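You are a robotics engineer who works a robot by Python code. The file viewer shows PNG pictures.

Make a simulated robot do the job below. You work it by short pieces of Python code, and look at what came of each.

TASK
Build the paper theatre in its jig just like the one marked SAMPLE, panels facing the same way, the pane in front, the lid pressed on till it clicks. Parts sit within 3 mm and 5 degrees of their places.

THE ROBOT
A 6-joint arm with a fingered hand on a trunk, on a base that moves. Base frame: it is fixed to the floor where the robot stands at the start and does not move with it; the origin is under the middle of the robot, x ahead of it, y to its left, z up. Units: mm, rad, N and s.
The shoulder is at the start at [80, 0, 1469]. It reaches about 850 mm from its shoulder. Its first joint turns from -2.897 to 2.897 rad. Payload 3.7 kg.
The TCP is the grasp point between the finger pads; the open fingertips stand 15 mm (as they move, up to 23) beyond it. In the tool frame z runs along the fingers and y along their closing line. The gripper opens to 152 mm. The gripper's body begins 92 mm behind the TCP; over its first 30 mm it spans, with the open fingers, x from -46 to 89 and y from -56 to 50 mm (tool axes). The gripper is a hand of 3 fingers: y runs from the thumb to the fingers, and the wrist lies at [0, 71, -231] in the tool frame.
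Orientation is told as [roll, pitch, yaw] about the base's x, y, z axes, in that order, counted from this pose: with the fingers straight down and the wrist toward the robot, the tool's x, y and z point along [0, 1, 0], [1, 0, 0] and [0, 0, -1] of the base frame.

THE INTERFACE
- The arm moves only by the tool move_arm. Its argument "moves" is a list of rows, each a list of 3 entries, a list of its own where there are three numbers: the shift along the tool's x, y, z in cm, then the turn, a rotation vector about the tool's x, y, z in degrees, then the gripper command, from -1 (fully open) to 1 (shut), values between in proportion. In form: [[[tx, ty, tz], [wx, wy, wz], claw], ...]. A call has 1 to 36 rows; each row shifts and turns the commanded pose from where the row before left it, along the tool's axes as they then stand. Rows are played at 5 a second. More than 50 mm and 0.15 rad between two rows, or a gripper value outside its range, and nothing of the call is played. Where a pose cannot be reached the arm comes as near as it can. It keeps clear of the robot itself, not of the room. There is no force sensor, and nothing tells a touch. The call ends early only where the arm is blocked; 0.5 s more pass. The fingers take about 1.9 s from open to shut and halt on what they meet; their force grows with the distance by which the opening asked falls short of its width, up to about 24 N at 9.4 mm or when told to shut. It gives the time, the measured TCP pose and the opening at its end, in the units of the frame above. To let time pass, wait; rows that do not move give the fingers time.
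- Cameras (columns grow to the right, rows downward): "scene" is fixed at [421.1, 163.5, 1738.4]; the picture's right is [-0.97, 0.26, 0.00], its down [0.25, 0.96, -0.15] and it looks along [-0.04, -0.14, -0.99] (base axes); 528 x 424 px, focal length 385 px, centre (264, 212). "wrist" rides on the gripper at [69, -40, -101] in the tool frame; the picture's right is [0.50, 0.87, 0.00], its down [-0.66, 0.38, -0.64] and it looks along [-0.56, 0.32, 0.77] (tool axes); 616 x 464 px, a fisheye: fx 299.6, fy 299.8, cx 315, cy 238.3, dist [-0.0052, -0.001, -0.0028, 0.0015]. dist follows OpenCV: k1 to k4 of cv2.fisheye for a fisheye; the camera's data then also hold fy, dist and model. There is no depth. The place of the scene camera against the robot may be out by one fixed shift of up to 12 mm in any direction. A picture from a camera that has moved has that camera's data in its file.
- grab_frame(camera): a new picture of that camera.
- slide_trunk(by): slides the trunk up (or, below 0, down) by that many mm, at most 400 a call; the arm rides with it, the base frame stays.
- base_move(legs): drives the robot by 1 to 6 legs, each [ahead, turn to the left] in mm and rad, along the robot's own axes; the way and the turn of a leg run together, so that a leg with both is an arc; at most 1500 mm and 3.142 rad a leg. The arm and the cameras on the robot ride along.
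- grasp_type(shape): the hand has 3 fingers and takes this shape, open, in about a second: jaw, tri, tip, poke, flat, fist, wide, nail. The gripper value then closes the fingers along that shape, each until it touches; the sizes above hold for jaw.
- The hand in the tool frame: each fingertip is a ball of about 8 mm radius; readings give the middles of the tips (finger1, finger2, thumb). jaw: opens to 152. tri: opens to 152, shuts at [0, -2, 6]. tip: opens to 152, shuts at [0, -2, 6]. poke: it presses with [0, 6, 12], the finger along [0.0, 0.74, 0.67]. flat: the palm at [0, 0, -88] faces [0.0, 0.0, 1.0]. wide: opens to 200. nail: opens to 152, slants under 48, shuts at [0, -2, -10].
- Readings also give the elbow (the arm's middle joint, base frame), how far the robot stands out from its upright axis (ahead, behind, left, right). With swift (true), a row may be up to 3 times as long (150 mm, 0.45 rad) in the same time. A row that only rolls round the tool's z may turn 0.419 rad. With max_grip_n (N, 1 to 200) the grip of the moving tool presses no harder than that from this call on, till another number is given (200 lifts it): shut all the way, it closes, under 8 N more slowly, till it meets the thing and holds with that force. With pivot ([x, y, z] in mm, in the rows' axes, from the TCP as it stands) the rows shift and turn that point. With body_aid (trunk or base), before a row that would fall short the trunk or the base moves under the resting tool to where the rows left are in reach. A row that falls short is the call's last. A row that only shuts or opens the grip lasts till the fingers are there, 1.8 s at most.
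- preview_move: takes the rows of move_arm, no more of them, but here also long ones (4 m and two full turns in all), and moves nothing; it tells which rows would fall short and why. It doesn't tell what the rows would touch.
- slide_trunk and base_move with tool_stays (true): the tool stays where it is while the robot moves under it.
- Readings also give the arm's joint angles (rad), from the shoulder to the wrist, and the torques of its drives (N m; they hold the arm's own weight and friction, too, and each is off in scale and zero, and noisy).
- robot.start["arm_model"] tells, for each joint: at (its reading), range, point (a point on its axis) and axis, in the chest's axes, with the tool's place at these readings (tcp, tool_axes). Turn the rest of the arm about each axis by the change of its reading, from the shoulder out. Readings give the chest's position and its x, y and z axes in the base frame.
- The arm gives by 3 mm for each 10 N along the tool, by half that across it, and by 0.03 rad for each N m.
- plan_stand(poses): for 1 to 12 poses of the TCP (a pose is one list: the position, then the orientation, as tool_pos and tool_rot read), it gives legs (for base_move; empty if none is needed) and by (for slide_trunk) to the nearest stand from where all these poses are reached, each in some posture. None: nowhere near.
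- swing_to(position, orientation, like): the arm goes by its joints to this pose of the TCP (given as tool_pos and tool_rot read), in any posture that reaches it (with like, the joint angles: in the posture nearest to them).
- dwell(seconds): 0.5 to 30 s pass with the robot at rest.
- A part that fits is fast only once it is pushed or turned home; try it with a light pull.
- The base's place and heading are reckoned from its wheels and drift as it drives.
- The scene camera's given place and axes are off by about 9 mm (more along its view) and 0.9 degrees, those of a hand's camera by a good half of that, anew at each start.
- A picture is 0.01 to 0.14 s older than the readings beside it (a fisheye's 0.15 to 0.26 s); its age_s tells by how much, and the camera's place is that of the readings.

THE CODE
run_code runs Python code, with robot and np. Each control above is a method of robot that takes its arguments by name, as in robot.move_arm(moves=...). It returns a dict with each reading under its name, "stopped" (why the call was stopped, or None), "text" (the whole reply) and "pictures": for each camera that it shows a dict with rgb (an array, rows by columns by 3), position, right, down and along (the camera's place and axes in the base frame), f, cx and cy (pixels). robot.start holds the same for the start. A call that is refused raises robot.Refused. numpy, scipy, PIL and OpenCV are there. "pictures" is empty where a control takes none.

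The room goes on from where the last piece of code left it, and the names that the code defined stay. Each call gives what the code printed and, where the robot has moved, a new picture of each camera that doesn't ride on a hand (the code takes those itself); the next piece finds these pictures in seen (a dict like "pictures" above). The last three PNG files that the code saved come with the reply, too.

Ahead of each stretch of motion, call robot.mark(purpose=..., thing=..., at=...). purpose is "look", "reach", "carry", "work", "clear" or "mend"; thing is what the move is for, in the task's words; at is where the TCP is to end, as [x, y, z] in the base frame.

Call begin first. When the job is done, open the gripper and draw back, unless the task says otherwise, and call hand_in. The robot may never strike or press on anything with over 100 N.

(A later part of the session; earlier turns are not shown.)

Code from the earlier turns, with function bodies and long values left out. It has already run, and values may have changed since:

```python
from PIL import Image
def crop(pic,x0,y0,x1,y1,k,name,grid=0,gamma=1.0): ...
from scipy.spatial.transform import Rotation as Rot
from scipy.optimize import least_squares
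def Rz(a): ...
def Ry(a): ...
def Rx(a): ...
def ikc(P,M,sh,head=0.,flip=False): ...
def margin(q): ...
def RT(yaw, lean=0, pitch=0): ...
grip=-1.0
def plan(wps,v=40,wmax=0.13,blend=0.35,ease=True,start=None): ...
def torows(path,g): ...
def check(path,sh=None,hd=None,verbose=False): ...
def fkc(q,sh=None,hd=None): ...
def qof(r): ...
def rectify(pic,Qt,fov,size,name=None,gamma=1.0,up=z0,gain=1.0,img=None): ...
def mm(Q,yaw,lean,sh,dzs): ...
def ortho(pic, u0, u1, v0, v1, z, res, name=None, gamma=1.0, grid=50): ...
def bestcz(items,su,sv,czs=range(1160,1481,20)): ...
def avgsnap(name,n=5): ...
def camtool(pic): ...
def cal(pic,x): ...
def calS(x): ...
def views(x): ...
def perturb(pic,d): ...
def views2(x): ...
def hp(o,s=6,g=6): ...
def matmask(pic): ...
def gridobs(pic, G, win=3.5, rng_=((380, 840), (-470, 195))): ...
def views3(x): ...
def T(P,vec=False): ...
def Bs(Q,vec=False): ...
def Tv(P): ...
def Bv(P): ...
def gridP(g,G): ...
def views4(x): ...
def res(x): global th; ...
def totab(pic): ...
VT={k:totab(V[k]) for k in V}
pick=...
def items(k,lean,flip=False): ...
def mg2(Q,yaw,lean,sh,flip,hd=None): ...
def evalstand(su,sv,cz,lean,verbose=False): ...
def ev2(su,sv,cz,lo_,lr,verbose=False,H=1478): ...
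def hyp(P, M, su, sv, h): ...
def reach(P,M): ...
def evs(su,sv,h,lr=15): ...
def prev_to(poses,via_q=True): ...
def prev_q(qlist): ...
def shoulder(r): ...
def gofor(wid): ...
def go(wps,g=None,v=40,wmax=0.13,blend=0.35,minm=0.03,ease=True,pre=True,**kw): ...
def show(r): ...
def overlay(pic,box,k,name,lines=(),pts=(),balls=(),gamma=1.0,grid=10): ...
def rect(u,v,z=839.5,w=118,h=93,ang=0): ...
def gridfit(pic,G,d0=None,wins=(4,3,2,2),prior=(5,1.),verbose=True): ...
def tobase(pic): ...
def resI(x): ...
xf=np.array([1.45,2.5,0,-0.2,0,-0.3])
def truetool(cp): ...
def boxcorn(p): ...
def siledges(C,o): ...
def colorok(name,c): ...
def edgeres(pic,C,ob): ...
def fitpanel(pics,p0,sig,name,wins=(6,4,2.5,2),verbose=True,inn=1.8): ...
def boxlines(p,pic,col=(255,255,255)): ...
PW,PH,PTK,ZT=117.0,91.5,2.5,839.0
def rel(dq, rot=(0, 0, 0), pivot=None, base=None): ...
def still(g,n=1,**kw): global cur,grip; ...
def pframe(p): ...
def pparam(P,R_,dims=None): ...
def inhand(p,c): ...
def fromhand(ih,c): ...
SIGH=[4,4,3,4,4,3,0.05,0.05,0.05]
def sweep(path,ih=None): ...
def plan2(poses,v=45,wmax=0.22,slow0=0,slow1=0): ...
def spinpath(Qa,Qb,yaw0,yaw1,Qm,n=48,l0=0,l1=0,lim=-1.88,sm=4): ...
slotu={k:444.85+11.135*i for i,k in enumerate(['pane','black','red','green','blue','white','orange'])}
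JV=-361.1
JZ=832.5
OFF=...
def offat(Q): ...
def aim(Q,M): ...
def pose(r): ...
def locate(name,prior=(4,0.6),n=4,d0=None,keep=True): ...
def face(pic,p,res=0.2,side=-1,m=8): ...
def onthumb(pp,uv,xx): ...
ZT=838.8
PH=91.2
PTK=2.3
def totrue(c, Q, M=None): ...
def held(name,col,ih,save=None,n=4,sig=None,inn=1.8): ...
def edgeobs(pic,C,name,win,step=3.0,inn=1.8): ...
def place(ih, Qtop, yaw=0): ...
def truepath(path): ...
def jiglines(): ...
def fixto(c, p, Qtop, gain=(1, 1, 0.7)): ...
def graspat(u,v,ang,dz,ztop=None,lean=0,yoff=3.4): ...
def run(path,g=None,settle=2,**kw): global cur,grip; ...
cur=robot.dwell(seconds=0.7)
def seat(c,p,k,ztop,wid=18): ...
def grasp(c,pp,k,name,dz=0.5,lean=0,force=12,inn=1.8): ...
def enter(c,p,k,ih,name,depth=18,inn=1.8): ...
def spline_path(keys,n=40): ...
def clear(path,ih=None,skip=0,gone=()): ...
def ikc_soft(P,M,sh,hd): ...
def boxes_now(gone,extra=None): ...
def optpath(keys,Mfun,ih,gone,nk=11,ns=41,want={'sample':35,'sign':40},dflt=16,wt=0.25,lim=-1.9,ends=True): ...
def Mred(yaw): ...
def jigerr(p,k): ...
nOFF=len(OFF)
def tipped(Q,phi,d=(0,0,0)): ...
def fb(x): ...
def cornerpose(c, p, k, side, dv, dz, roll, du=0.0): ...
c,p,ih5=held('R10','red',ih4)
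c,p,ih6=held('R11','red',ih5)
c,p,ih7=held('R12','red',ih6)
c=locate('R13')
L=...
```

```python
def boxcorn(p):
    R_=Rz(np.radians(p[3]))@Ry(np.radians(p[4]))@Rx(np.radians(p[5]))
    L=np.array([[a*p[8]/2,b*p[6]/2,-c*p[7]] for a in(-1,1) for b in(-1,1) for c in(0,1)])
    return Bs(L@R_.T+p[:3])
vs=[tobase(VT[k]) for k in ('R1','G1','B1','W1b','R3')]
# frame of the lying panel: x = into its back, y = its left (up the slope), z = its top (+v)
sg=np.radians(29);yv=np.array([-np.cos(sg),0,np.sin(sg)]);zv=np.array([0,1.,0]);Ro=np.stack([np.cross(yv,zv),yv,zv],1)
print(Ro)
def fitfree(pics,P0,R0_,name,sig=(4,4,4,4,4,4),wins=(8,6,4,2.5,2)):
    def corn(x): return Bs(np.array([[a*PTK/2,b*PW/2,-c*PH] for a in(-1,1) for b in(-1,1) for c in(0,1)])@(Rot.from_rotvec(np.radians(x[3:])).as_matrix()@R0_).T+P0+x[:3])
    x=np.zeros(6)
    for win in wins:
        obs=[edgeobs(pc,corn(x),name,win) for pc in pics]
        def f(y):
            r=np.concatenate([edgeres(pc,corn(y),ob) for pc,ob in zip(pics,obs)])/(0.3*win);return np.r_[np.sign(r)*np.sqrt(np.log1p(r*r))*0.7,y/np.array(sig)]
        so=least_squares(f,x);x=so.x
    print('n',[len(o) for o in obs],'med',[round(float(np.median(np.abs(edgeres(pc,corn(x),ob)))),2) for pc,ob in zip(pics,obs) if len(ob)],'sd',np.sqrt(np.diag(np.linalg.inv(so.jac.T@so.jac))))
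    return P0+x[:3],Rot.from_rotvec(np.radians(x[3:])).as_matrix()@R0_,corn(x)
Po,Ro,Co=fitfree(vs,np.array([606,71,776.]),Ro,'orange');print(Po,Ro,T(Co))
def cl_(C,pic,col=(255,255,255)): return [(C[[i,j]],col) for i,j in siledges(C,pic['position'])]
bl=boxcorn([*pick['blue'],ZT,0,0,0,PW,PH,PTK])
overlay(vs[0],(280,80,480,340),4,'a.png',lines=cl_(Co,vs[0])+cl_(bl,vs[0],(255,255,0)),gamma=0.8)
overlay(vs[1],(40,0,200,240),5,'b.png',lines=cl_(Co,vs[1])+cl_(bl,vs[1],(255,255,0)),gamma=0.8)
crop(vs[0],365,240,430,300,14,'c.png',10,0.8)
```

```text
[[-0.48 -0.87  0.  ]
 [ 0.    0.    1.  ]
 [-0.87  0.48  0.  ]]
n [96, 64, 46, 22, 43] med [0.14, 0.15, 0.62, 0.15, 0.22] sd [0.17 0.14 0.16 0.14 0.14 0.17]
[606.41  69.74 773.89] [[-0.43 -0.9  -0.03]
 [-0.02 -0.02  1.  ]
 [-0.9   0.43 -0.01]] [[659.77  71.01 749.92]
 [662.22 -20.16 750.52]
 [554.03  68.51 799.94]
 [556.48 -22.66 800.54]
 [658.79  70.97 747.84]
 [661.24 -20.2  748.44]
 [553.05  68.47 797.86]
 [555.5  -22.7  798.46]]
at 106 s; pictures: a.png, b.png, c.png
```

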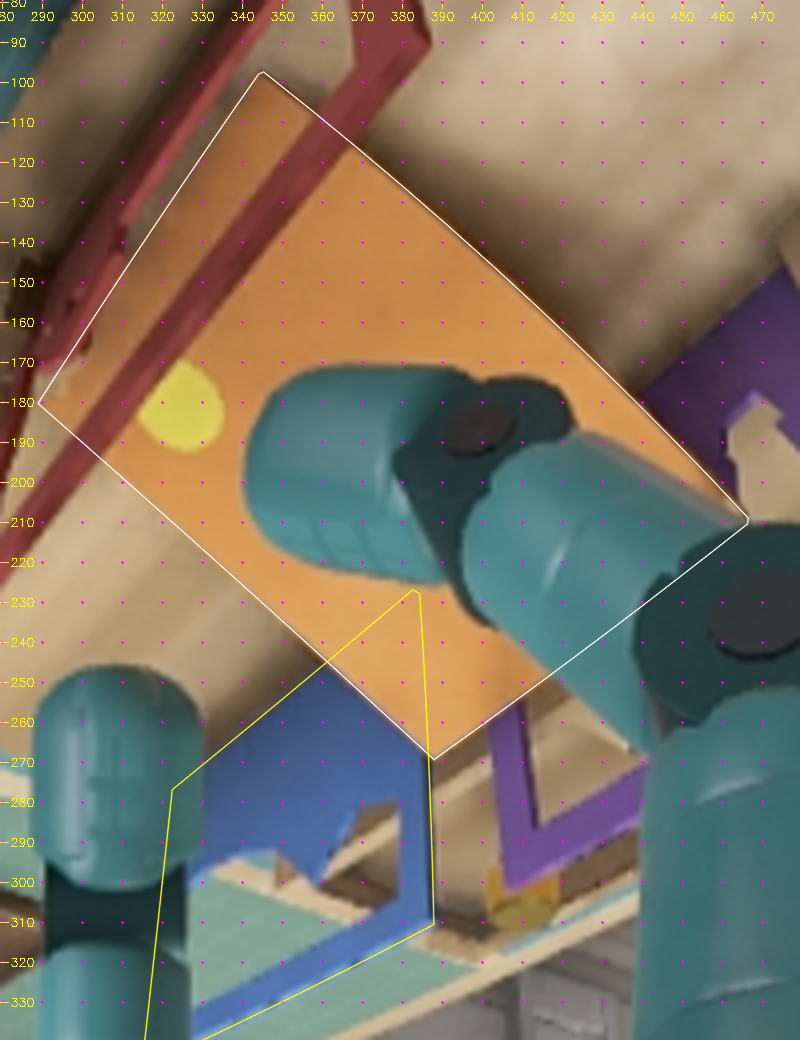

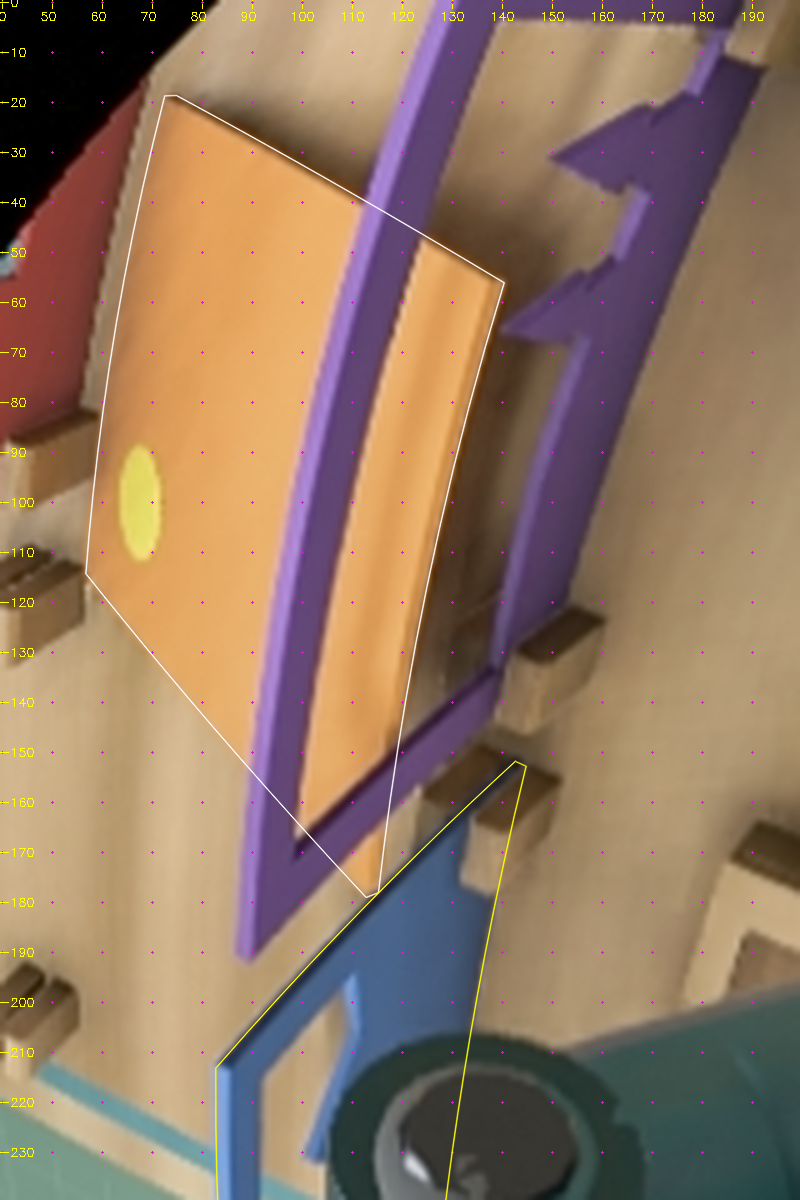

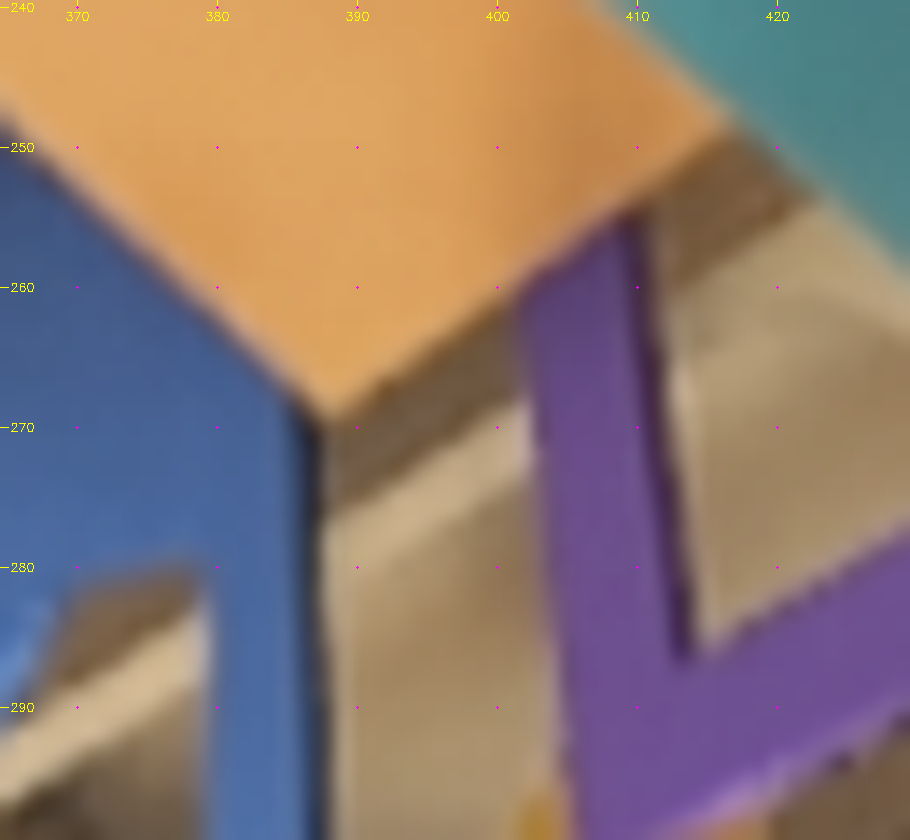

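```python
GONE=['orange','black','white','green','red']
Qg,Mg=graspat(*pick['blue'],0,0.5)
keys=[(490,-335,897,362),(560,-230,895,395),(610,-110,895,440),(615,0,898,480),(590,85,892,515),(556,124,882,538)]
pth=optpath(keys,lambda y:RT(y),None,GONE,nk=7,ns=25,dflt=25,wt=0.1)
path=plan2([rel([0,0,22])]+pth+[aim(Qg+[0,0,25],Mg)],v=40,wmax=0.14)
check(path,verbose=True);clear(truepath(path),None,2,GONE)
print(robot.preview_move(moves=torows(path,gofor(32))[:36])['text'])
```

```text
cost 4.9
[[ 490. -335.  897.  362.    0.    0.]
 [ 501. -258.  894.  391.   -0.    0.]
 [ 513. -182.  892.  421.   -0.    0.]
 [ 524. -105.  889.  450.   -0.    0.]
 [ 535.  -29.  887.  479.   -0.    0.]
 [ 546.   48.  884.  509.   -0.    0.]
 [ 556.  124.  882.  538.    0.    0.]]
[ 479. -350.  859.] [ 1.57  0.58  0.66 -0.65 -1.61 -0.84] 0.21
[ 479. -350.  873.] [ 1.57  0.55  0.78 -0.65 -1.68 -0.9 ] 0.32
[ 490. -337.  890.] [ 1.56  0.53  0.9  -0.62 -1.79 -0.99] 0.22
[ 499. -313.  896.] [ 1.52  0.47  1.03 -0.62 -1.83 -1.1 ] 0.17
[ 502. -293.  895.] [ 1.47  0.38  1.17 -0.65 -1.82 -1.21] 0.18
[ 505. -273.  895.] [ 1.43  0.31  1.29 -0.68 -1.8  -1.31] 0.21
[ 507. -252.  894.] [ 1.38  0.24  1.39 -0.69 -1.77 -1.41] 0.24
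[ 510. -232.  893.] [ 1.33  0.17  1.48 -0.71 -1.73 -1.49] 0.28
[ 513. -212.  893.] [ 1.27  0.11  1.56 -0.71 -1.69 -1.57] 0.32
[ 516. -191.  892.] [ 1.22  0.05  1.63 -0.71 -1.65 -1.64] 0.36
[ 519. -171.  891.] [ 1.16 -0.    1.69 -0.71 -1.6  -1.7 ] 0.4
[ 522. -150.  891.] [ 1.09 -0.05  1.74 -0.7  -1.56 -1.76] 0.45
[ 525. -130.  890.] [ 1.03 -0.1   1.78 -0.69 -1.51 -1.82] 0.5
[ 527. -109.  889.] [ 0.96 -0.14  1.82 -0.68 -1.47 -1.87] 0.54
[530. -89. 889.] [ 0.89 -0.18  1.85 -0.66 -1.42 -1.92] 0.58
[533. -68. 888.] [ 0.82 -0.21  1.88 -0.65 -1.38 -1.97] 0.63
[536. -48. 887.] [ 0.74 -0.24  1.9  -0.63 -1.34 -2.02] 0.66
[539. -27. 886.] [ 0.67 -0.26  1.92 -0.61 -1.3  -2.07] 0.65
[542.  -6. 886.] [ 0.59 -0.28  1.93 -0.59 -1.25 -2.12] 0.64
[545.  14. 885.] [ 0.52 -0.29  1.93 -0.57 -1.21 -2.17] 0.63
[548.  35. 884.] [ 0.45 -0.3   1.94 -0.54 -1.18 -2.23] 0.63
[550.  55. 883.] [ 0.39 -0.3   1.94 -0.51 -1.14 -2.3 ] 0.63
[553.  76. 883.] [ 0.33 -0.3   1.93 -0.47 -1.1  -2.38] 0.62
[556.  96. 882.] [ 0.27 -0.29  1.92 -0.43 -1.06 -2.46] 0.54
[558. 117. 882.] [ 0.22 -0.28  1.91 -0.37 -1.03 -2.56] 0.44
[558. 131. 876.] [ 0.19 -0.27  1.88 -0.34 -0.99 -2.61] 0.39
[554. 135. 863.] [ 0.17 -0.27  1.84 -0.35 -0.95 -2.6 ] 0.4
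rows 26 min margin 0.17 max joint step 0.14 end q [ 0.17 -0.27  1.84 -0.35 -0.95 -2.6 ]
clearances {'jig': 36, 'blue': 17, 'purple': 31}
every row is in reach
fingertips at the last pose, as now bent (base frame): [[477.0, 289.0, 858.0], [470.0, 312.0, 857.0], [493.0, 307.0, 858.0]]
at 106 s; pictures: scene
```

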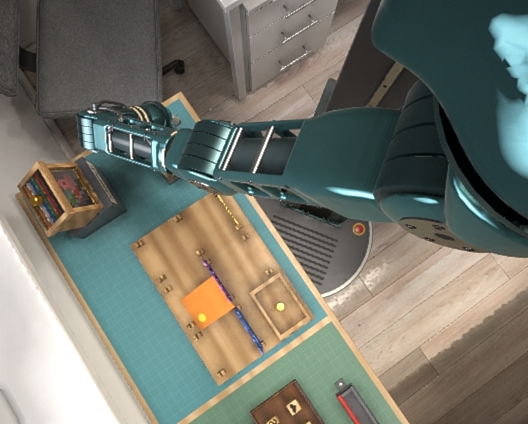

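```python
robot.mark(purpose='reach',thing='the blue panel',at=aim(Qg,Mg)[0].tolist())
n=len(path)-1;gs=np.r_[[grip]*3,[gofor(32)]*(n-3)]
run(path,gs,settle=3)
c=locate('U1')
pu,obs=fitpanel([c],[*pick['blue'],ZT,0,0,0,PW,PH,PTK],[3,3,0.8,2,1.5,0.2,.05,.05,.05],'blue',wins=(5,3,2))
overlay(c,(0,0,616,464),2,'a.png',lines=boxlines(pu,c)+cl_(Co,c),grid=0)
```

```text
t 111.4 stopped None TCP [552.78 133.56 863.3 ] y [-1.0, 0.001, -0.005] z [0.005, -0.011, -1.0] w 33.2 q [0.166, -0.276, 0.0, 1.838, -0.358, -0.941, -2.587] chest 1468.3
   err to aim [-1.31 -1.81 -0.13] [-0.13 -0.25 -0.25] tips [[20.8, 11.9, 5.8], [-21.1, 11.7, 5.8], [-0.1, -25.1, 6.2]]
grid n 29 med|r| 0.09 shift [ 1.02 -1.82  2.59] rot [-0.14  0.04 -0.04] sd [1.04 0.89 0.81 0.44 0.18 0.35]
true TCP [549.22 125.1  866.06] off [-2.66 -7.11  3.31] [ 0.37  0.07 -0.25] y [-1.0, 0.006, -0.004] z [0.004, -0.006, -1.0]
blue fit [552.46 125.22 839.21  -0.29  -0.14  -0.03 117.    91.2    2.31] sd [0.17 0.23 0.63 0.09 0.09 0.19 0.05 0.05 0.05]
   {(0, 1): (9, -0.02), (6, 7): (15, -0.1), (0, 2): (67, -0.02), (5, 7): (42, 0.03)} med 0.08
at 111 s; pictures: scene, a.png
```

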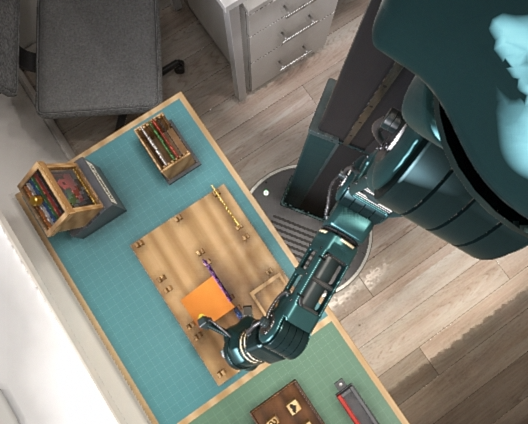

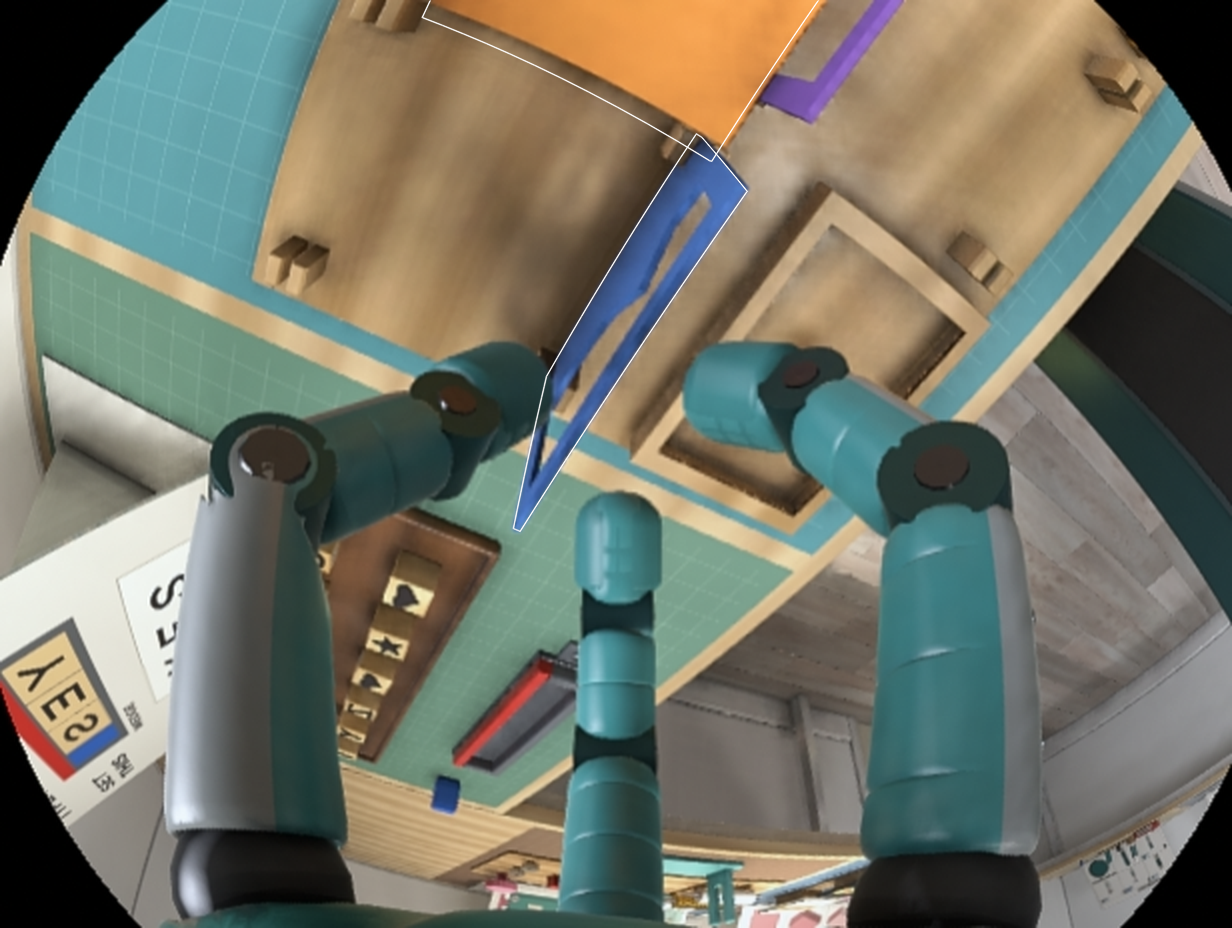

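```python
import inspect
del OFF[nOFF:]
print(pu, T(truetool(c)[0]))
robot.mark(purpose='reach',thing='the blue panel',at=Bs([553.8,130.3,839]).tolist())
c,p,ih=grasp(c,pu,'blue','U2')
del OFF[nOFF:]
print(cur['fingertips'],cur['width'],cur['joints'] if 'joints' in cur else list(cur.keys()))
```

```text
[552.46 125.22 839.21  -0.29  -0.14  -0.03 117.    91.2    2.31] [549.22 125.1  866.06]
rows 4 min margin 0.41 max joint step 0.04 end q [ 0.18 -0.27  1.73 -0.37 -0.85 -2.56]
t 112.5 stopped None TCP [554.33 135.04 837.2 ] y [-1.0, -0.006, -0.001] z [0.001, 0.0, -1.0] w 33.2 q [0.175, -0.258, 0.0, 1.723, -0.36, -0.843, -2.566] chest 1468.3
   err to aim [2.61 2.69 0.8 ] [0.36 0.02 0.4 ] tips [[20.8, 11.9, 5.8], [-21.1, 11.7, 5.8], [-0.1, -25.1, 6.2]]
t 114.9 stopped None TCP [554.14 134.79 837.3 ] y [-1.0, -0.006, -0.003] z [0.003, 0.0, -1.0] w 3.2 q [0.175, -0.26, 0.0, 1.724, -0.361, -0.841, -2.566] chest 1468.3
   tips [[5.8, 3.6, 5.2], [-6.0, 3.9, 5.0], [0.6, -10.1, 6.0]]
grid n 38 med|r| 0.08 shift [-1.34  2.91 -1.12] rot [-0.18 -0.31 -0.18] sd [1.03 0.79 1.03 0.24 0.22 0.13]
true TCP [550.12 133.34 837.66] off [-4.16 -2.33 -0.68] [ 0.33 -0.27 -0.4 ] y [-1.0, -0.0, -0.008] z [0.008, 0.006, -1.0]
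blue fit [554.22 130.44 839.91  -0.16   0.63  -1.22 117.    91.2    2.31] sd [0.26 0.26 0.77 0.14 0.11 0.39 0.05 0.05 0.05]
   {(0, 1): (13, 0.07), (6, 7): (10, -0.04), (0, 2): (64, 0.01), (5, 7): (38, -0.0)} med 0.08
in hand [ 2.89 -4.12 -2.24] [[0.003, -1.0, -0.028], [-1.0, -0.003, -0.019], [0.019, 0.028, -0.999]]
[[5.8, 3.6, 5.2], [-6.0, 3.9, 5.0], [0.6, -10.1, 6.0]] 3.2 ['stopped', 'text', 'time_s', 'tool_pos', 'tool_rot', 'width', 'shape', 'fingertips', 'joint angles', 'joint torques', 'elbow', "joints allow a turn about the tool's z of", 'trunk travel left (down, up)', 'robot x, y, heading', 'stands out', 'chest position', 'chest axes', 'pictures', '_P']
at 115 s; pictures: scene, a.png
```

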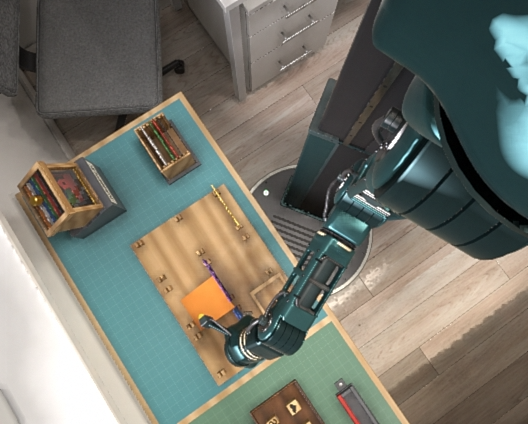

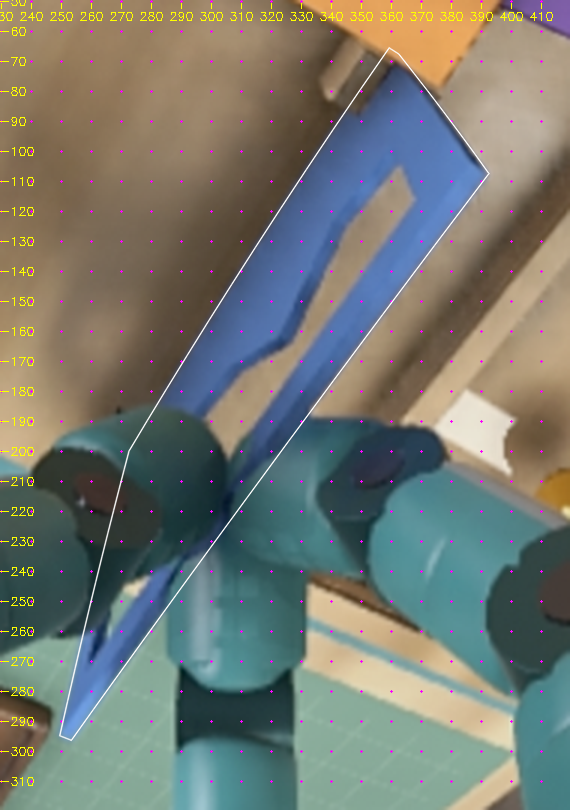

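```python
import time
t0=time.time()
Qend,Mend=place(ih,[slotu['blue'],JV,JZ+PH+26],0)
print(Qend,Tv(Mend[:,1]),Tv(Mend[:,2]))
keys=[(551,141,888,180),(660,125,890,100),(682,45,895,25),(672,-55,905,-45),(632,-170,925,-115),(565,-262,950,-163),(Qend[0],-345,955,-180)]
pb=optpath(keys,lambda y:RT(y),ih,GONE+['blue'])
print(time.time()-t0)
check(pb); clear(truepath(pb),ih,0,GONE+['blue'])
print([round(float(np.degrees(np.arccos(-M[2,2])))) for P,M in pb])
```

```text
[ 485.31 -358.16  947.47] [-1.   -0.   -0.02] [ 0.02  0.03 -1.  ]
cost 86.3
[[ 551.  141.  888.  180.    0.    0.]
 [ 605.  162.  885.  141.    2.    0.]
 [ 654.  139.  881.  102.    1.   -0.]
 [ 694.  110.  878.   63.    1.   -2.]
 [ 717.   64.  874.   25.    1.   -5.]
 [ 720.   11.  874.  -13.   -0.   -7.]
 [ 705.  -49.  881.  -50.   -1.   -3.]
 [ 665. -115.  892.  -85.   -0.   -1.]
 [ 608. -185.  910. -118.    0.    0.]
 [ 547. -262.  933. -149.    0.    0.]
 [ 485. -345.  955. -180.    0.    0.]]
48.51516819000244
rows 40 min margin 0.11 max joint step 0.23 end q [ 1.87  0.33  1.49  0.66 -1.56  1.95]
clearances {'sample': 34, 'jig': 14, 'orangeLow': 0, 'orangeLow2': 45, 'holders': 15, 'purple': 23}
[1, 1, 1, 1, 1, 1, 1, 1, 1, 1, 1, 1, 2, 3, 4, 5, 5, 6, 7, 7, 7, 6, 5, 4, 3, 3, 2, 1, 1, 1, 1, 1, 1, 1, 1, 1, 1, 1, 1, 1, 1]
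at 115 s; pictures: none, as the robot has not moved
```

```python
def panelpts(P,M,ih,n=9):
    return T(P+np.array([ih[0]+ih[1]@[0,a*PW/2,-b*PH] for a in np.linspace(-1,1,n) for b in np.linspace(0,1,5)])@M.T)
def dist_orange(pts):
    l=(pts-Po)@Ro
    e=np.maximum(0,np.abs(l-[0,0,-PH/2])-[PTK/2,PW/2,PH/2]);return np.linalg.norm(e,axis=1).min()
print(Po,Ro.round(3).tolist(),T(Co).round(1))
print([round(dist_orange(panelpts(P,M,ih))) for P,M in truepath(pb)])
print(T(pb[0][0]),T(pose(cur)[0]),offat(np.array([551,141,888.])))
```

```text
[606.41  69.74 773.89] [[-0.427, -0.904, -0.027], [-0.017, -0.021, 1.0], [-0.904, 0.428, -0.007]] [[659.8  71.  749.9]
 [662.2 -20.2 750.5]
 [554.   68.5 799.9]
 [556.5 -22.7 800.5]
 [658.8  71.  747.8]
 [661.2 -20.2 748.4]
 [553.1  68.5 797.9]
 [555.5 -22.7 798.5]]
[8, 22, 33, 40, 45, 48, 50, 52, 55, 60, 64, 65, 63, 62, 62, 62, 65, 69, 74, 72, 66, 62, 61, 62, 66, 72, 81, 91, 100, 108, 117, 127, 138, 151, 166, 183, 201, 220, 241, 263, 286]
[554.71 146.09 887.14] [554.28 135.67 838.34] (array([-3.71, -5.09,  0.86]), array([ 0.51,  0.04, -0.21]))
at 115 s; pictures: none, as the robot has not moved
```

```python
P0_,M0_=pose(cur)
lift=[rel([0,0.3,6]),rel([0,0.8,16]),rel([0,1.5,26]),rel([0.3,5,40])]
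# denser weighting for lift: run through plan2 with small steps
full=plan2(lift+pb[0:],v=26,wmax=0.125)
# replace the beginning by slower lift rows
k0=[i for i,(P,M) in enumerate(full) if P[2]-P0_[2]>42][0]
full=[full[0]]+lift+full[k0:]
print(len(full),k0);check(full)
print([np.linalg.norm(a[0]-b[0]).round(0) for a,b in zip(full[:-1],full[1:])])
h=31
A_=full[:h+1]
tx=robot.preview_move(moves=torows(A_,1.0))['text'];print(tx)
if tx.startswith('every'):
    robot.mark(purpose='carry',thing='the blue panel',at=full[-1][0].tolist())
    run(A_,1.0,settle=2)
    p_=avgsnap('U3',2);c3=cal(p_,xf)
    p3,obs=fitpanel([c3],fromhand(ih,c3),SIGH,'blue');ih3=inhand(p3,c3);print(ih3[0],np.degrees(Rot.from_matrix(ih3[1]@ih[1].T).as_rotvec()))
    overlay(c3,(200,30,430,320),3,'a.png',lines=boxlines(p3,c3),gamma=0.8)
```

```text
57 3
rows 56 min margin 0.11 max joint step 0.17 end q [ 1.87  0.33  1.49  0.66 -1.56  1.95]
[np.float64(6.0), np.float64(10.0), np.float64(10.0), np.float64(14.0), np.float64(11.0), np.float64(13.0), np.float64(12.0), np.float64(11.0), np.float64(10.0), np.float64(10.0), np.float64(10.0), np.float64(10.0), np.float64(10.0), np.float64(10.0), np.float64(10.0), np.float64(10.0), np.float64(10.0), np.float64(9.0), np.float64(9.0), np.float64(9.0), np.float64(9.0), np.float64(9.0), np.float64(9.0), np.float64(10.0), np.float64(10.0), np.float64(10.0), np.float64(10.0), np.float64(10.0), np.float64(10.0), np.float64(10.0), np.float64(10.0), np.float64(11.0), np.float64(11.0), np.float64(12.0), np.float64(12.0), np.float64(13.0), np.float64(13.0), np.float64(14.0), np.float64(15.0), np.float64(16.0), np.float64(17.0), np.float64(18.0), np.float64(19.0), np.float64(20.0), np.float64(20.0), np.float64(21.0), np.float64(22.0), np.float64(22.0), np.float64(23.0), np.float64(23.0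), np.float64(24.0), np.float64(24.0), np.float64(24.0), np.float64(25.0), np.float64(19.0), np.float64(9.0)]
every row is in reach
fingertips at the last pose, as now bent (base frame): [[677.0, 258.0, 866.0], [681.0, 246.0, 866.0], [666.0, 249.0, 864.0]]
t 121.6 stopped None TCP [723.61  23.5  870.3 ] y [0.985, -0.125, 0.123] z [0.122, -0.016, -0.992] w 3.2 q [0.672, 0.606, 0.0, 0.712, 0.033, -1.892, 0.059] chest 1468.3
   err to aim [ 0.67 -1.34 -1.95] [-0.16 -0.12 -0.29] tips [[5.8, 3.6, 5.2], [-5.8, 3.1, 5.4], [0.6, -10.1, 6.0]]
blue fit [717.79  27.38 872.75 172.49   9.14  -1.18 117.    91.2    2.3 ] sd [0.35 0.21 0.74 0.1  0.1  0.25 0.05 0.05 0.05]
   {(0, 1): (15, -0.02), (6, 7): (10, -0.04), (0, 2): (65, 0.03), (5, 7): (45, 0.01)} med 0.10
[ 2.79 -4.11 -2.03] [-1.07 -0.45  0.04]
at 122 s; pictures: scene, a.png
```

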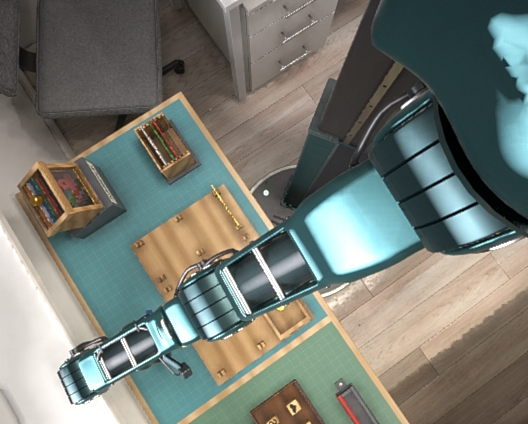

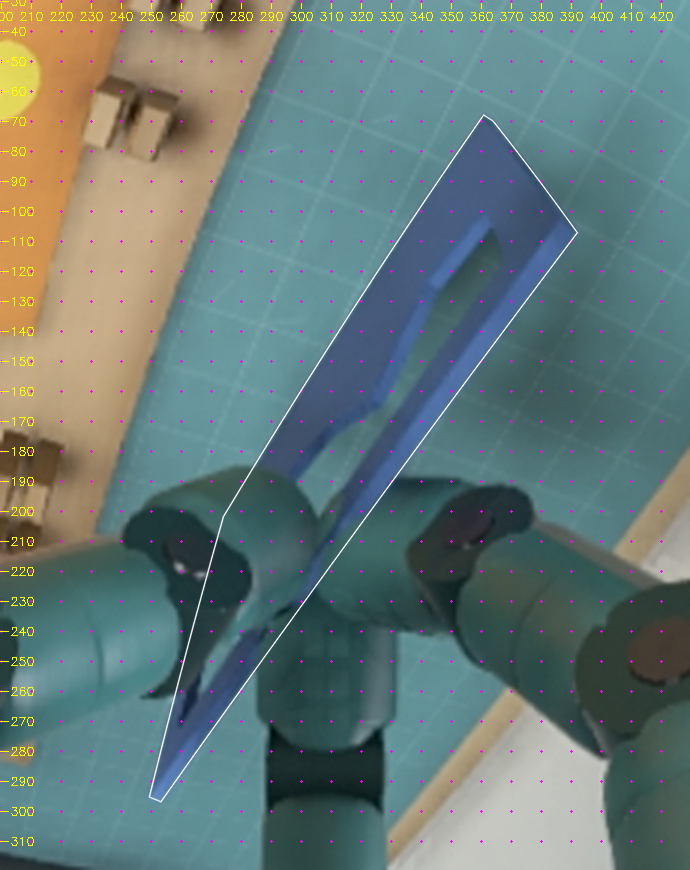

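```python
cU3=locate('U3',keep=False)
Image.fromarray(cU3['rgb'].astype(np.uint8)).resize((1232,928),Image.LANCZOS).save('b.png')
ih=ih3
Qend,Mend=place(ih,[slotu['blue'],JV,JZ+PH+22],0)
Aend=aim(Qend,Mend)
rest=full[h+1:-3]
B_=plan2(rest+[Aend],v=27,wmax=0.125)
print(len(B_));check(B_);clear(truepath(B_),ih,0,GONE+['blue'])
print([T(P).round(0).tolist() for P,M in B_[-8:]])
```

```text
grid n 161 med|r| 0.09 shift [ 1.56  0.7  -1.64] rot [-1.29  0.25  0.86] sd [0.18 0.16 0.17 0.03 0.04 0.02]
true TCP [721.39  18.14 872.24] off [-0.34 -5.92  1.  ] [-0.77  0.35  0.67] y [0.987, -0.113, 0.118] z [0.115, -0.027, -0.993]
27
rows 26 min margin 0.10 max joint step 0.09 end q [ 1.9   0.37  1.36  0.71 -1.52  1.88]
clearances {'sample': 35, 'jig': 14, 'holders': 16}
[[576.0, -225.0, 924.0], [562.0, -243.0, 929.0], [548.0, -262.0, 934.0], [534.0, -281.0, 939.0], [520.0, -300.0, 943.0], [506.0, -324.0, 943.0], [497.0, -342.0, 943.0], [492.0, -350.0, 943.0]]
at 122 s; pictures: b.png
```

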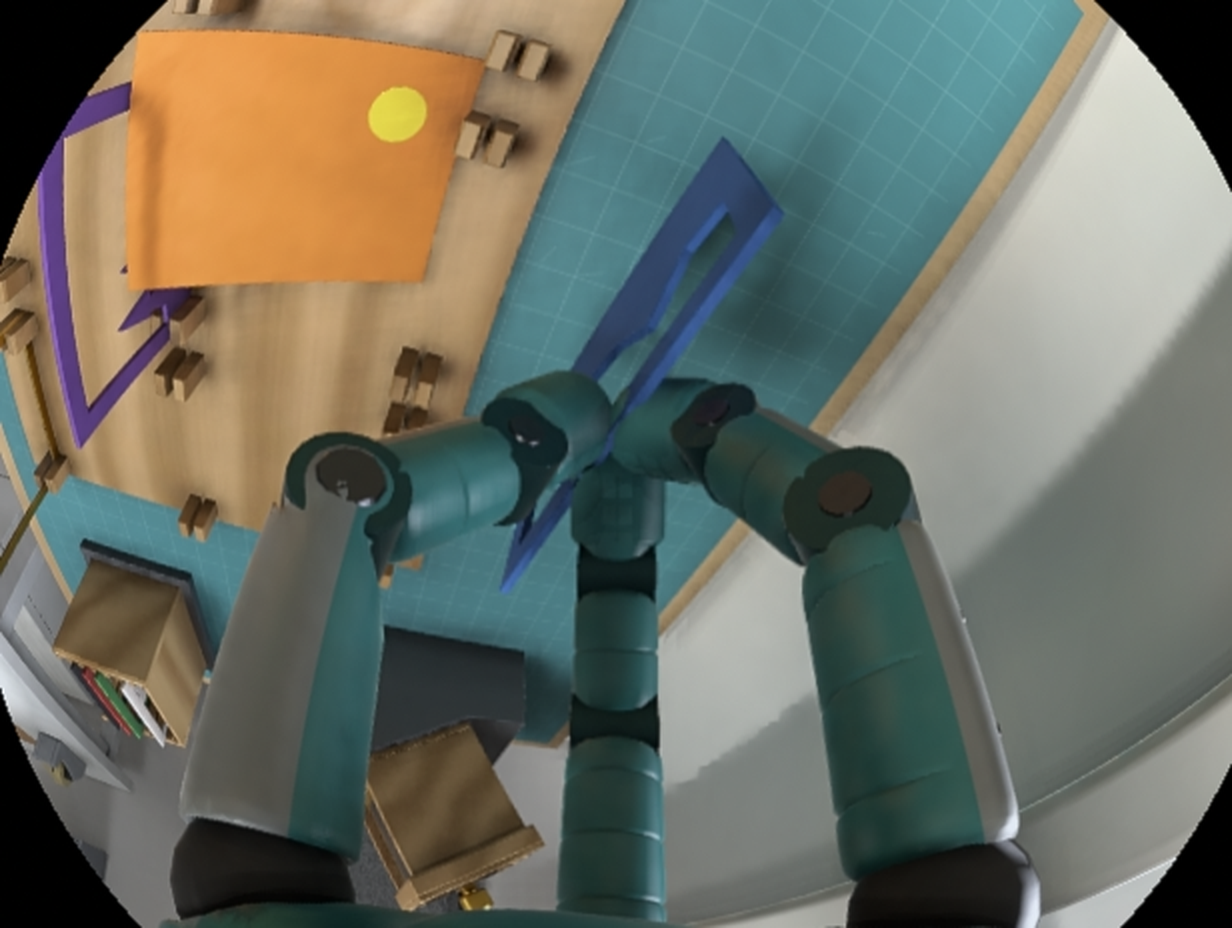

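```python
tx=robot.preview_move(moves=torows(B_,1.0))['text'];print(tx)
if tx.startswith('every'):
    robot.mark(purpose='carry',thing='the blue panel',at=Aend[0].tolist())
    run(B_,1.0,settle=3)
    c,p,ih=held('U4','blue',ih);jigerr(p,'blue')
    overlay(c,(230,30,450,300),4,'a.png',lines=boxlines(p,c)+jiglines(),gamma=0.75)
```

```text
every row is in reach
fingertips at the last pose, as now bent (base frame): [[577.0, -184.0, 937.0], [573.0, -172.0, 937.0], [587.0, -174.0, 937.0]]
t 127.5 stopped None TCP [ 492.94 -351.14  942.5 ] y [-0.999, -0.007, -0.035] z [0.035, 0.01, -0.999] w 3.2 q [1.895, 0.374, 0.0, 1.356, 0.705, -1.52, 1.885] chest 1468.3
   err to aim [ 0.87 -0.66 -0.17] [0.09 0.32 0.03] tips [[5.8, 3.6, 5.2], [-5.8, 3.1, 5.4], [0.6, -10.1, 6.0]]
grid n 321 med|r| 0.10 shift [ 1.04 -0.85  0.9 ] rot [-0.15 -0.21  0.01] sd [0.36 0.16 0.14 0.03 0.06 0.01]
true TCP [ 486.3  -360.26  944.93] off [-5.27 -9.    1.45] [ 0.52  0.02 -0.19] y [-0.999, -0.004, -0.036] z [0.035, 0.023, -0.999]
blue fit [ 490.46 -362.71  946.46    0.2     0.52    0.56  117.     91.2     2.3 ] sd [0.25 0.3  0.84 0.12 0.11 0.36 0.05 0.05 0.05]
   {(0, 1): (14, -0.01), (6, 7): (11, 0.07), (0, 2): (64, 0.03), (5, 7): (44, 0.05)} med 0.15
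in hand [ 2.43 -4.2  -1.44] tilt(deg about tool x,y,z) [-0.42 -0.4  -0.09] tips [[5.8, 3.6, 5.2], [-5.8, 3.1, 5.4], [0.6, -10.1, 6.0]] 3.2
bottom corners rel slot: R [ 0.45 -0.72 22.2 ] L [ 0.04 -0.73 23.34] top [  1.07  -1.61 107.66] ypr [0.2  0.52 0.56]
at 128 s; pictures: scene, a.png
```

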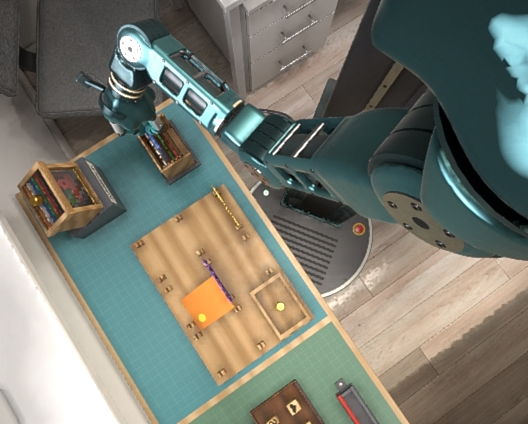

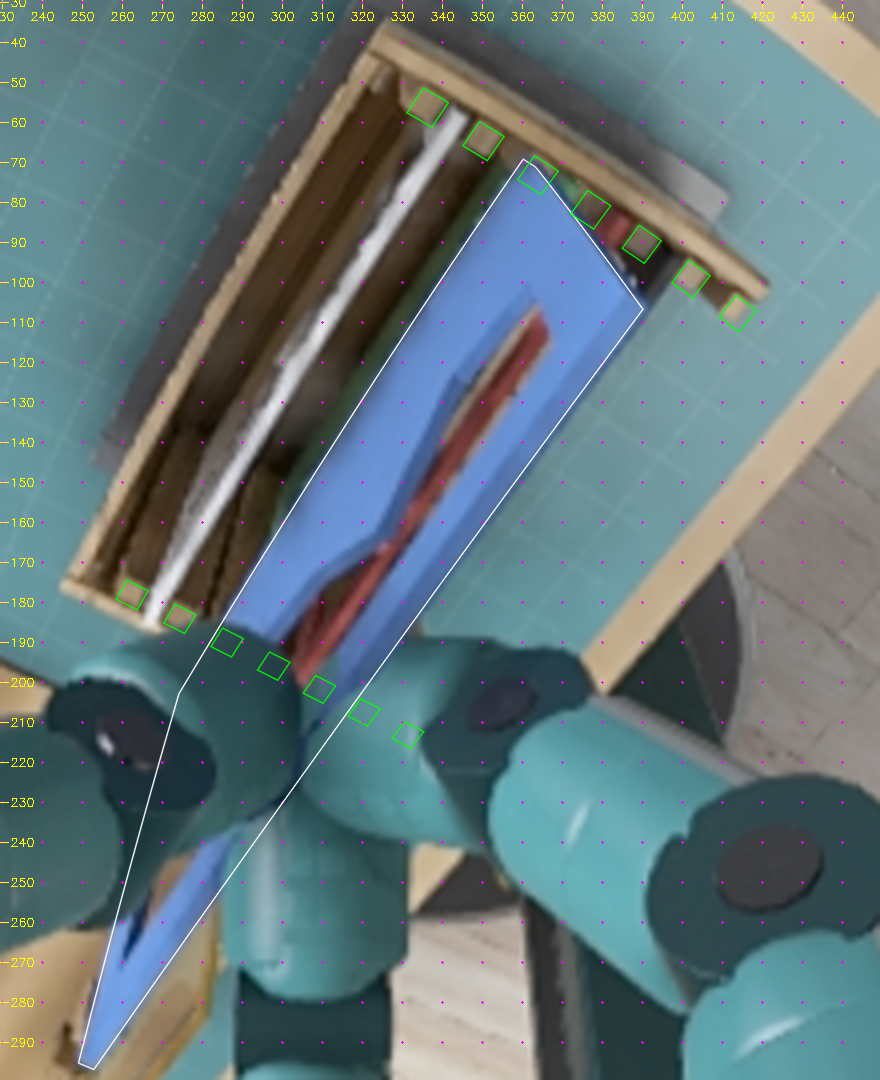

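```python
robot.mark(purpose='carry',thing='the blue panel',at=Bs([slotu['blue']-4,JV+2,858]).tolist())
A=cornerpose(c,p,'blue',+1,-2.0,7,3.5);B=cornerpose(c,p,'blue',+1,-2.0,-4,3.5)
go([A,B],v=7,settle=3)
c,p,ih2=held('U5','blue',ih);jigerr(p,'blue')
overlay(c,(230,30,450,300),4,'a.png',lines=boxlines(p,c)+jiglines(),gamma=0.75)
```

```text
rows 5 min margin 0.48 max joint step 0.03 end q [ 1.89  0.31  1.37  0.7  -1.43  1.81]
t 129.2 stopped None TCP [ 493.14 -346.77  918.8 ] y [-0.999, -0.012, -0.043] z [0.044, -0.059, -0.997] w 3.2 q [1.885, 0.309, 0.0, 1.365, 0.702, -1.417, 1.808] chest 1468.3
   err to aim [ 2.61 -0.69 -1.11] [-0.16  0.08  0.26] tips [[5.8, 3.6, 5.2], [-5.8, 3.1, 5.4], [0.6, -10.1, 6.0]]
grid n 321 med|r| 0.10 shift [-0.31  0.23 -0.05] rot [-0.09 -0.14 -0.03] sd [0.33 0.15 0.13 0.03 0.06 0.01]
true TCP [ 485.81 -355.38  920.84] off [-6.51 -8.09  0.69] [ 0.54  0.01 -0.23] y [-0.999, -0.008, -0.044] z [0.044, -0.048, -0.998]
blue fit [ 489.78 -357.27  922.66    0.24   -0.35   -4.18  117.     91.2     2.3 ] sd [0.24 0.25 0.82 0.13 0.11 0.38 0.05 0.05 0.05]
   {(0, 1): (15, 0.12), (6, 7): (11, -0.01), (0, 2): (62, 0.03), (5, 7): (45, 0.0)} med 0.24
in hand [ 2.   -4.03 -1.56] tilt(deg about tool x,y,z) [ 0.39  0.68 -0.03] tips [[5.8, 3.6, 5.2], [-5.8, 3.1, 5.4], [0.6, -10.1, 6.0]] 3.2
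bottom corners rel slot: R [ 1.2  -2.66  3.47] L [ 0.76 -2.98 -5.06] top [ 0.39  3.83 83.86] ypr [ 0.24 -0.35 -4.18]
at 129 s; pictures: scene, a.png
```

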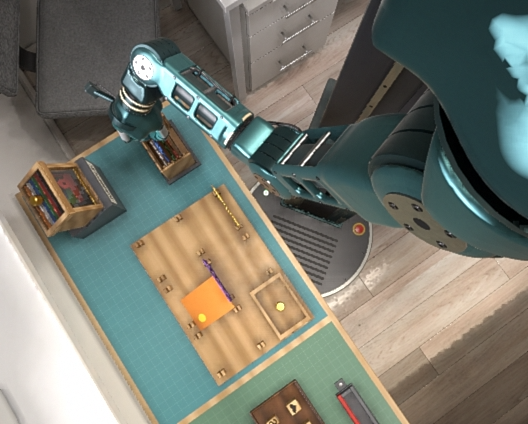

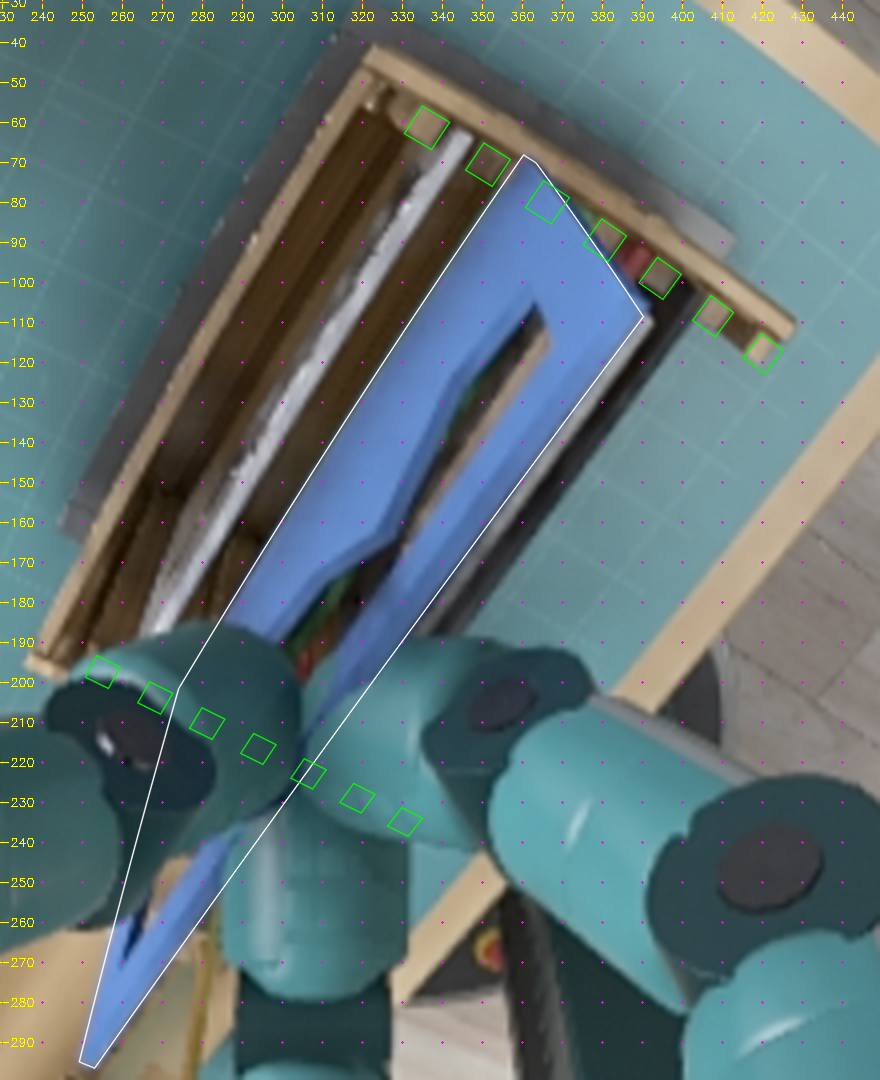

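```python
A=cornerpose(c,p,'blue',+1,0.7,-5,3.6,du=-0.3);B=cornerpose(c,p,'blue',+1,0.7,-7,0.5,du=-0.3);C_=cornerpose(c,p,'blue',+1,0.4,-12,0.3,du=-0.3)
path=[pose(cur),A,A]+plan([B,C_],v=4,wmax=0.03,start=A,ease=False)[1:]
check(path);run(path,1.0,settle=3)
c,p,ih2=held('U6','blue',ih);jigerr(p,'blue')
overlay(c,(230,30,450,300),4,'a.png',lines=boxlines(p,c)+jiglines(),gamma=0.75)
```

```text
rows 6 min margin 0.57 max joint step 0.05 end q [ 1.9   0.37  1.23  0.72 -1.43  1.8 ]
t 131.1 stopped None TCP [ 491.62 -349.42  907.9 ] y [-0.999, -0.0, -0.039] z [0.039, 0.01, -0.999] w 3.2 q [1.895, 0.365, 0.0, 1.239, 0.716, -1.415, 1.806] chest 1468.3
   err to aim [-0.    0.68 -1.75] [-0.01 -0.06 -0.3 ] tips [[5.8, 3.6, 5.2], [-5.8, 3.1, 5.4], [0.6, -10.1, 6.0]]
grid n 299 med|r| 0.10 shift [-0.11 -0.14  0.27] rot [ 0.05 -0.07  0.03] sd [0.33 0.15 0.13 0.03 0.06 0.02]
true TCP [ 485.17 -357.75  909.83] off [-6.57 -8.35  1.08] [ 0.66  0.03 -0.17] y [-0.999, 0.004, -0.039] z [0.039, 0.021, -0.999]
blue fit [ 489.14 -359.94  911.26   -0.18   -0.21   -0.24  117.     91.2     2.3 ] sd [0.22 0.23 0.78 0.11 0.1  0.29 0.05 0.05 0.05]
   {(0, 1): (14, 0.03), (6, 7): (11, -0.01), (0, 2): (62, -0.02), (5, 7): (44, -0.0)} med 0.08
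in hand [ 2.14 -4.03 -1.32] tilt(deg about tool x,y,z) [ 0.54  0.68 -0.16] tips [[5.8, 3.6, 5.2], [-5.8, 3.1, 5.4], [0.6, -10.1, 6.0]] 3.2
bottom corners rel slot: R [ -0.09   0.78 -12.19] L [  0.27   0.78 -12.68] top [-0.25  1.16 72.46] ypr [-0.18 -0.21 -0.24]
at 131 s; pictures: scene, a.png
```

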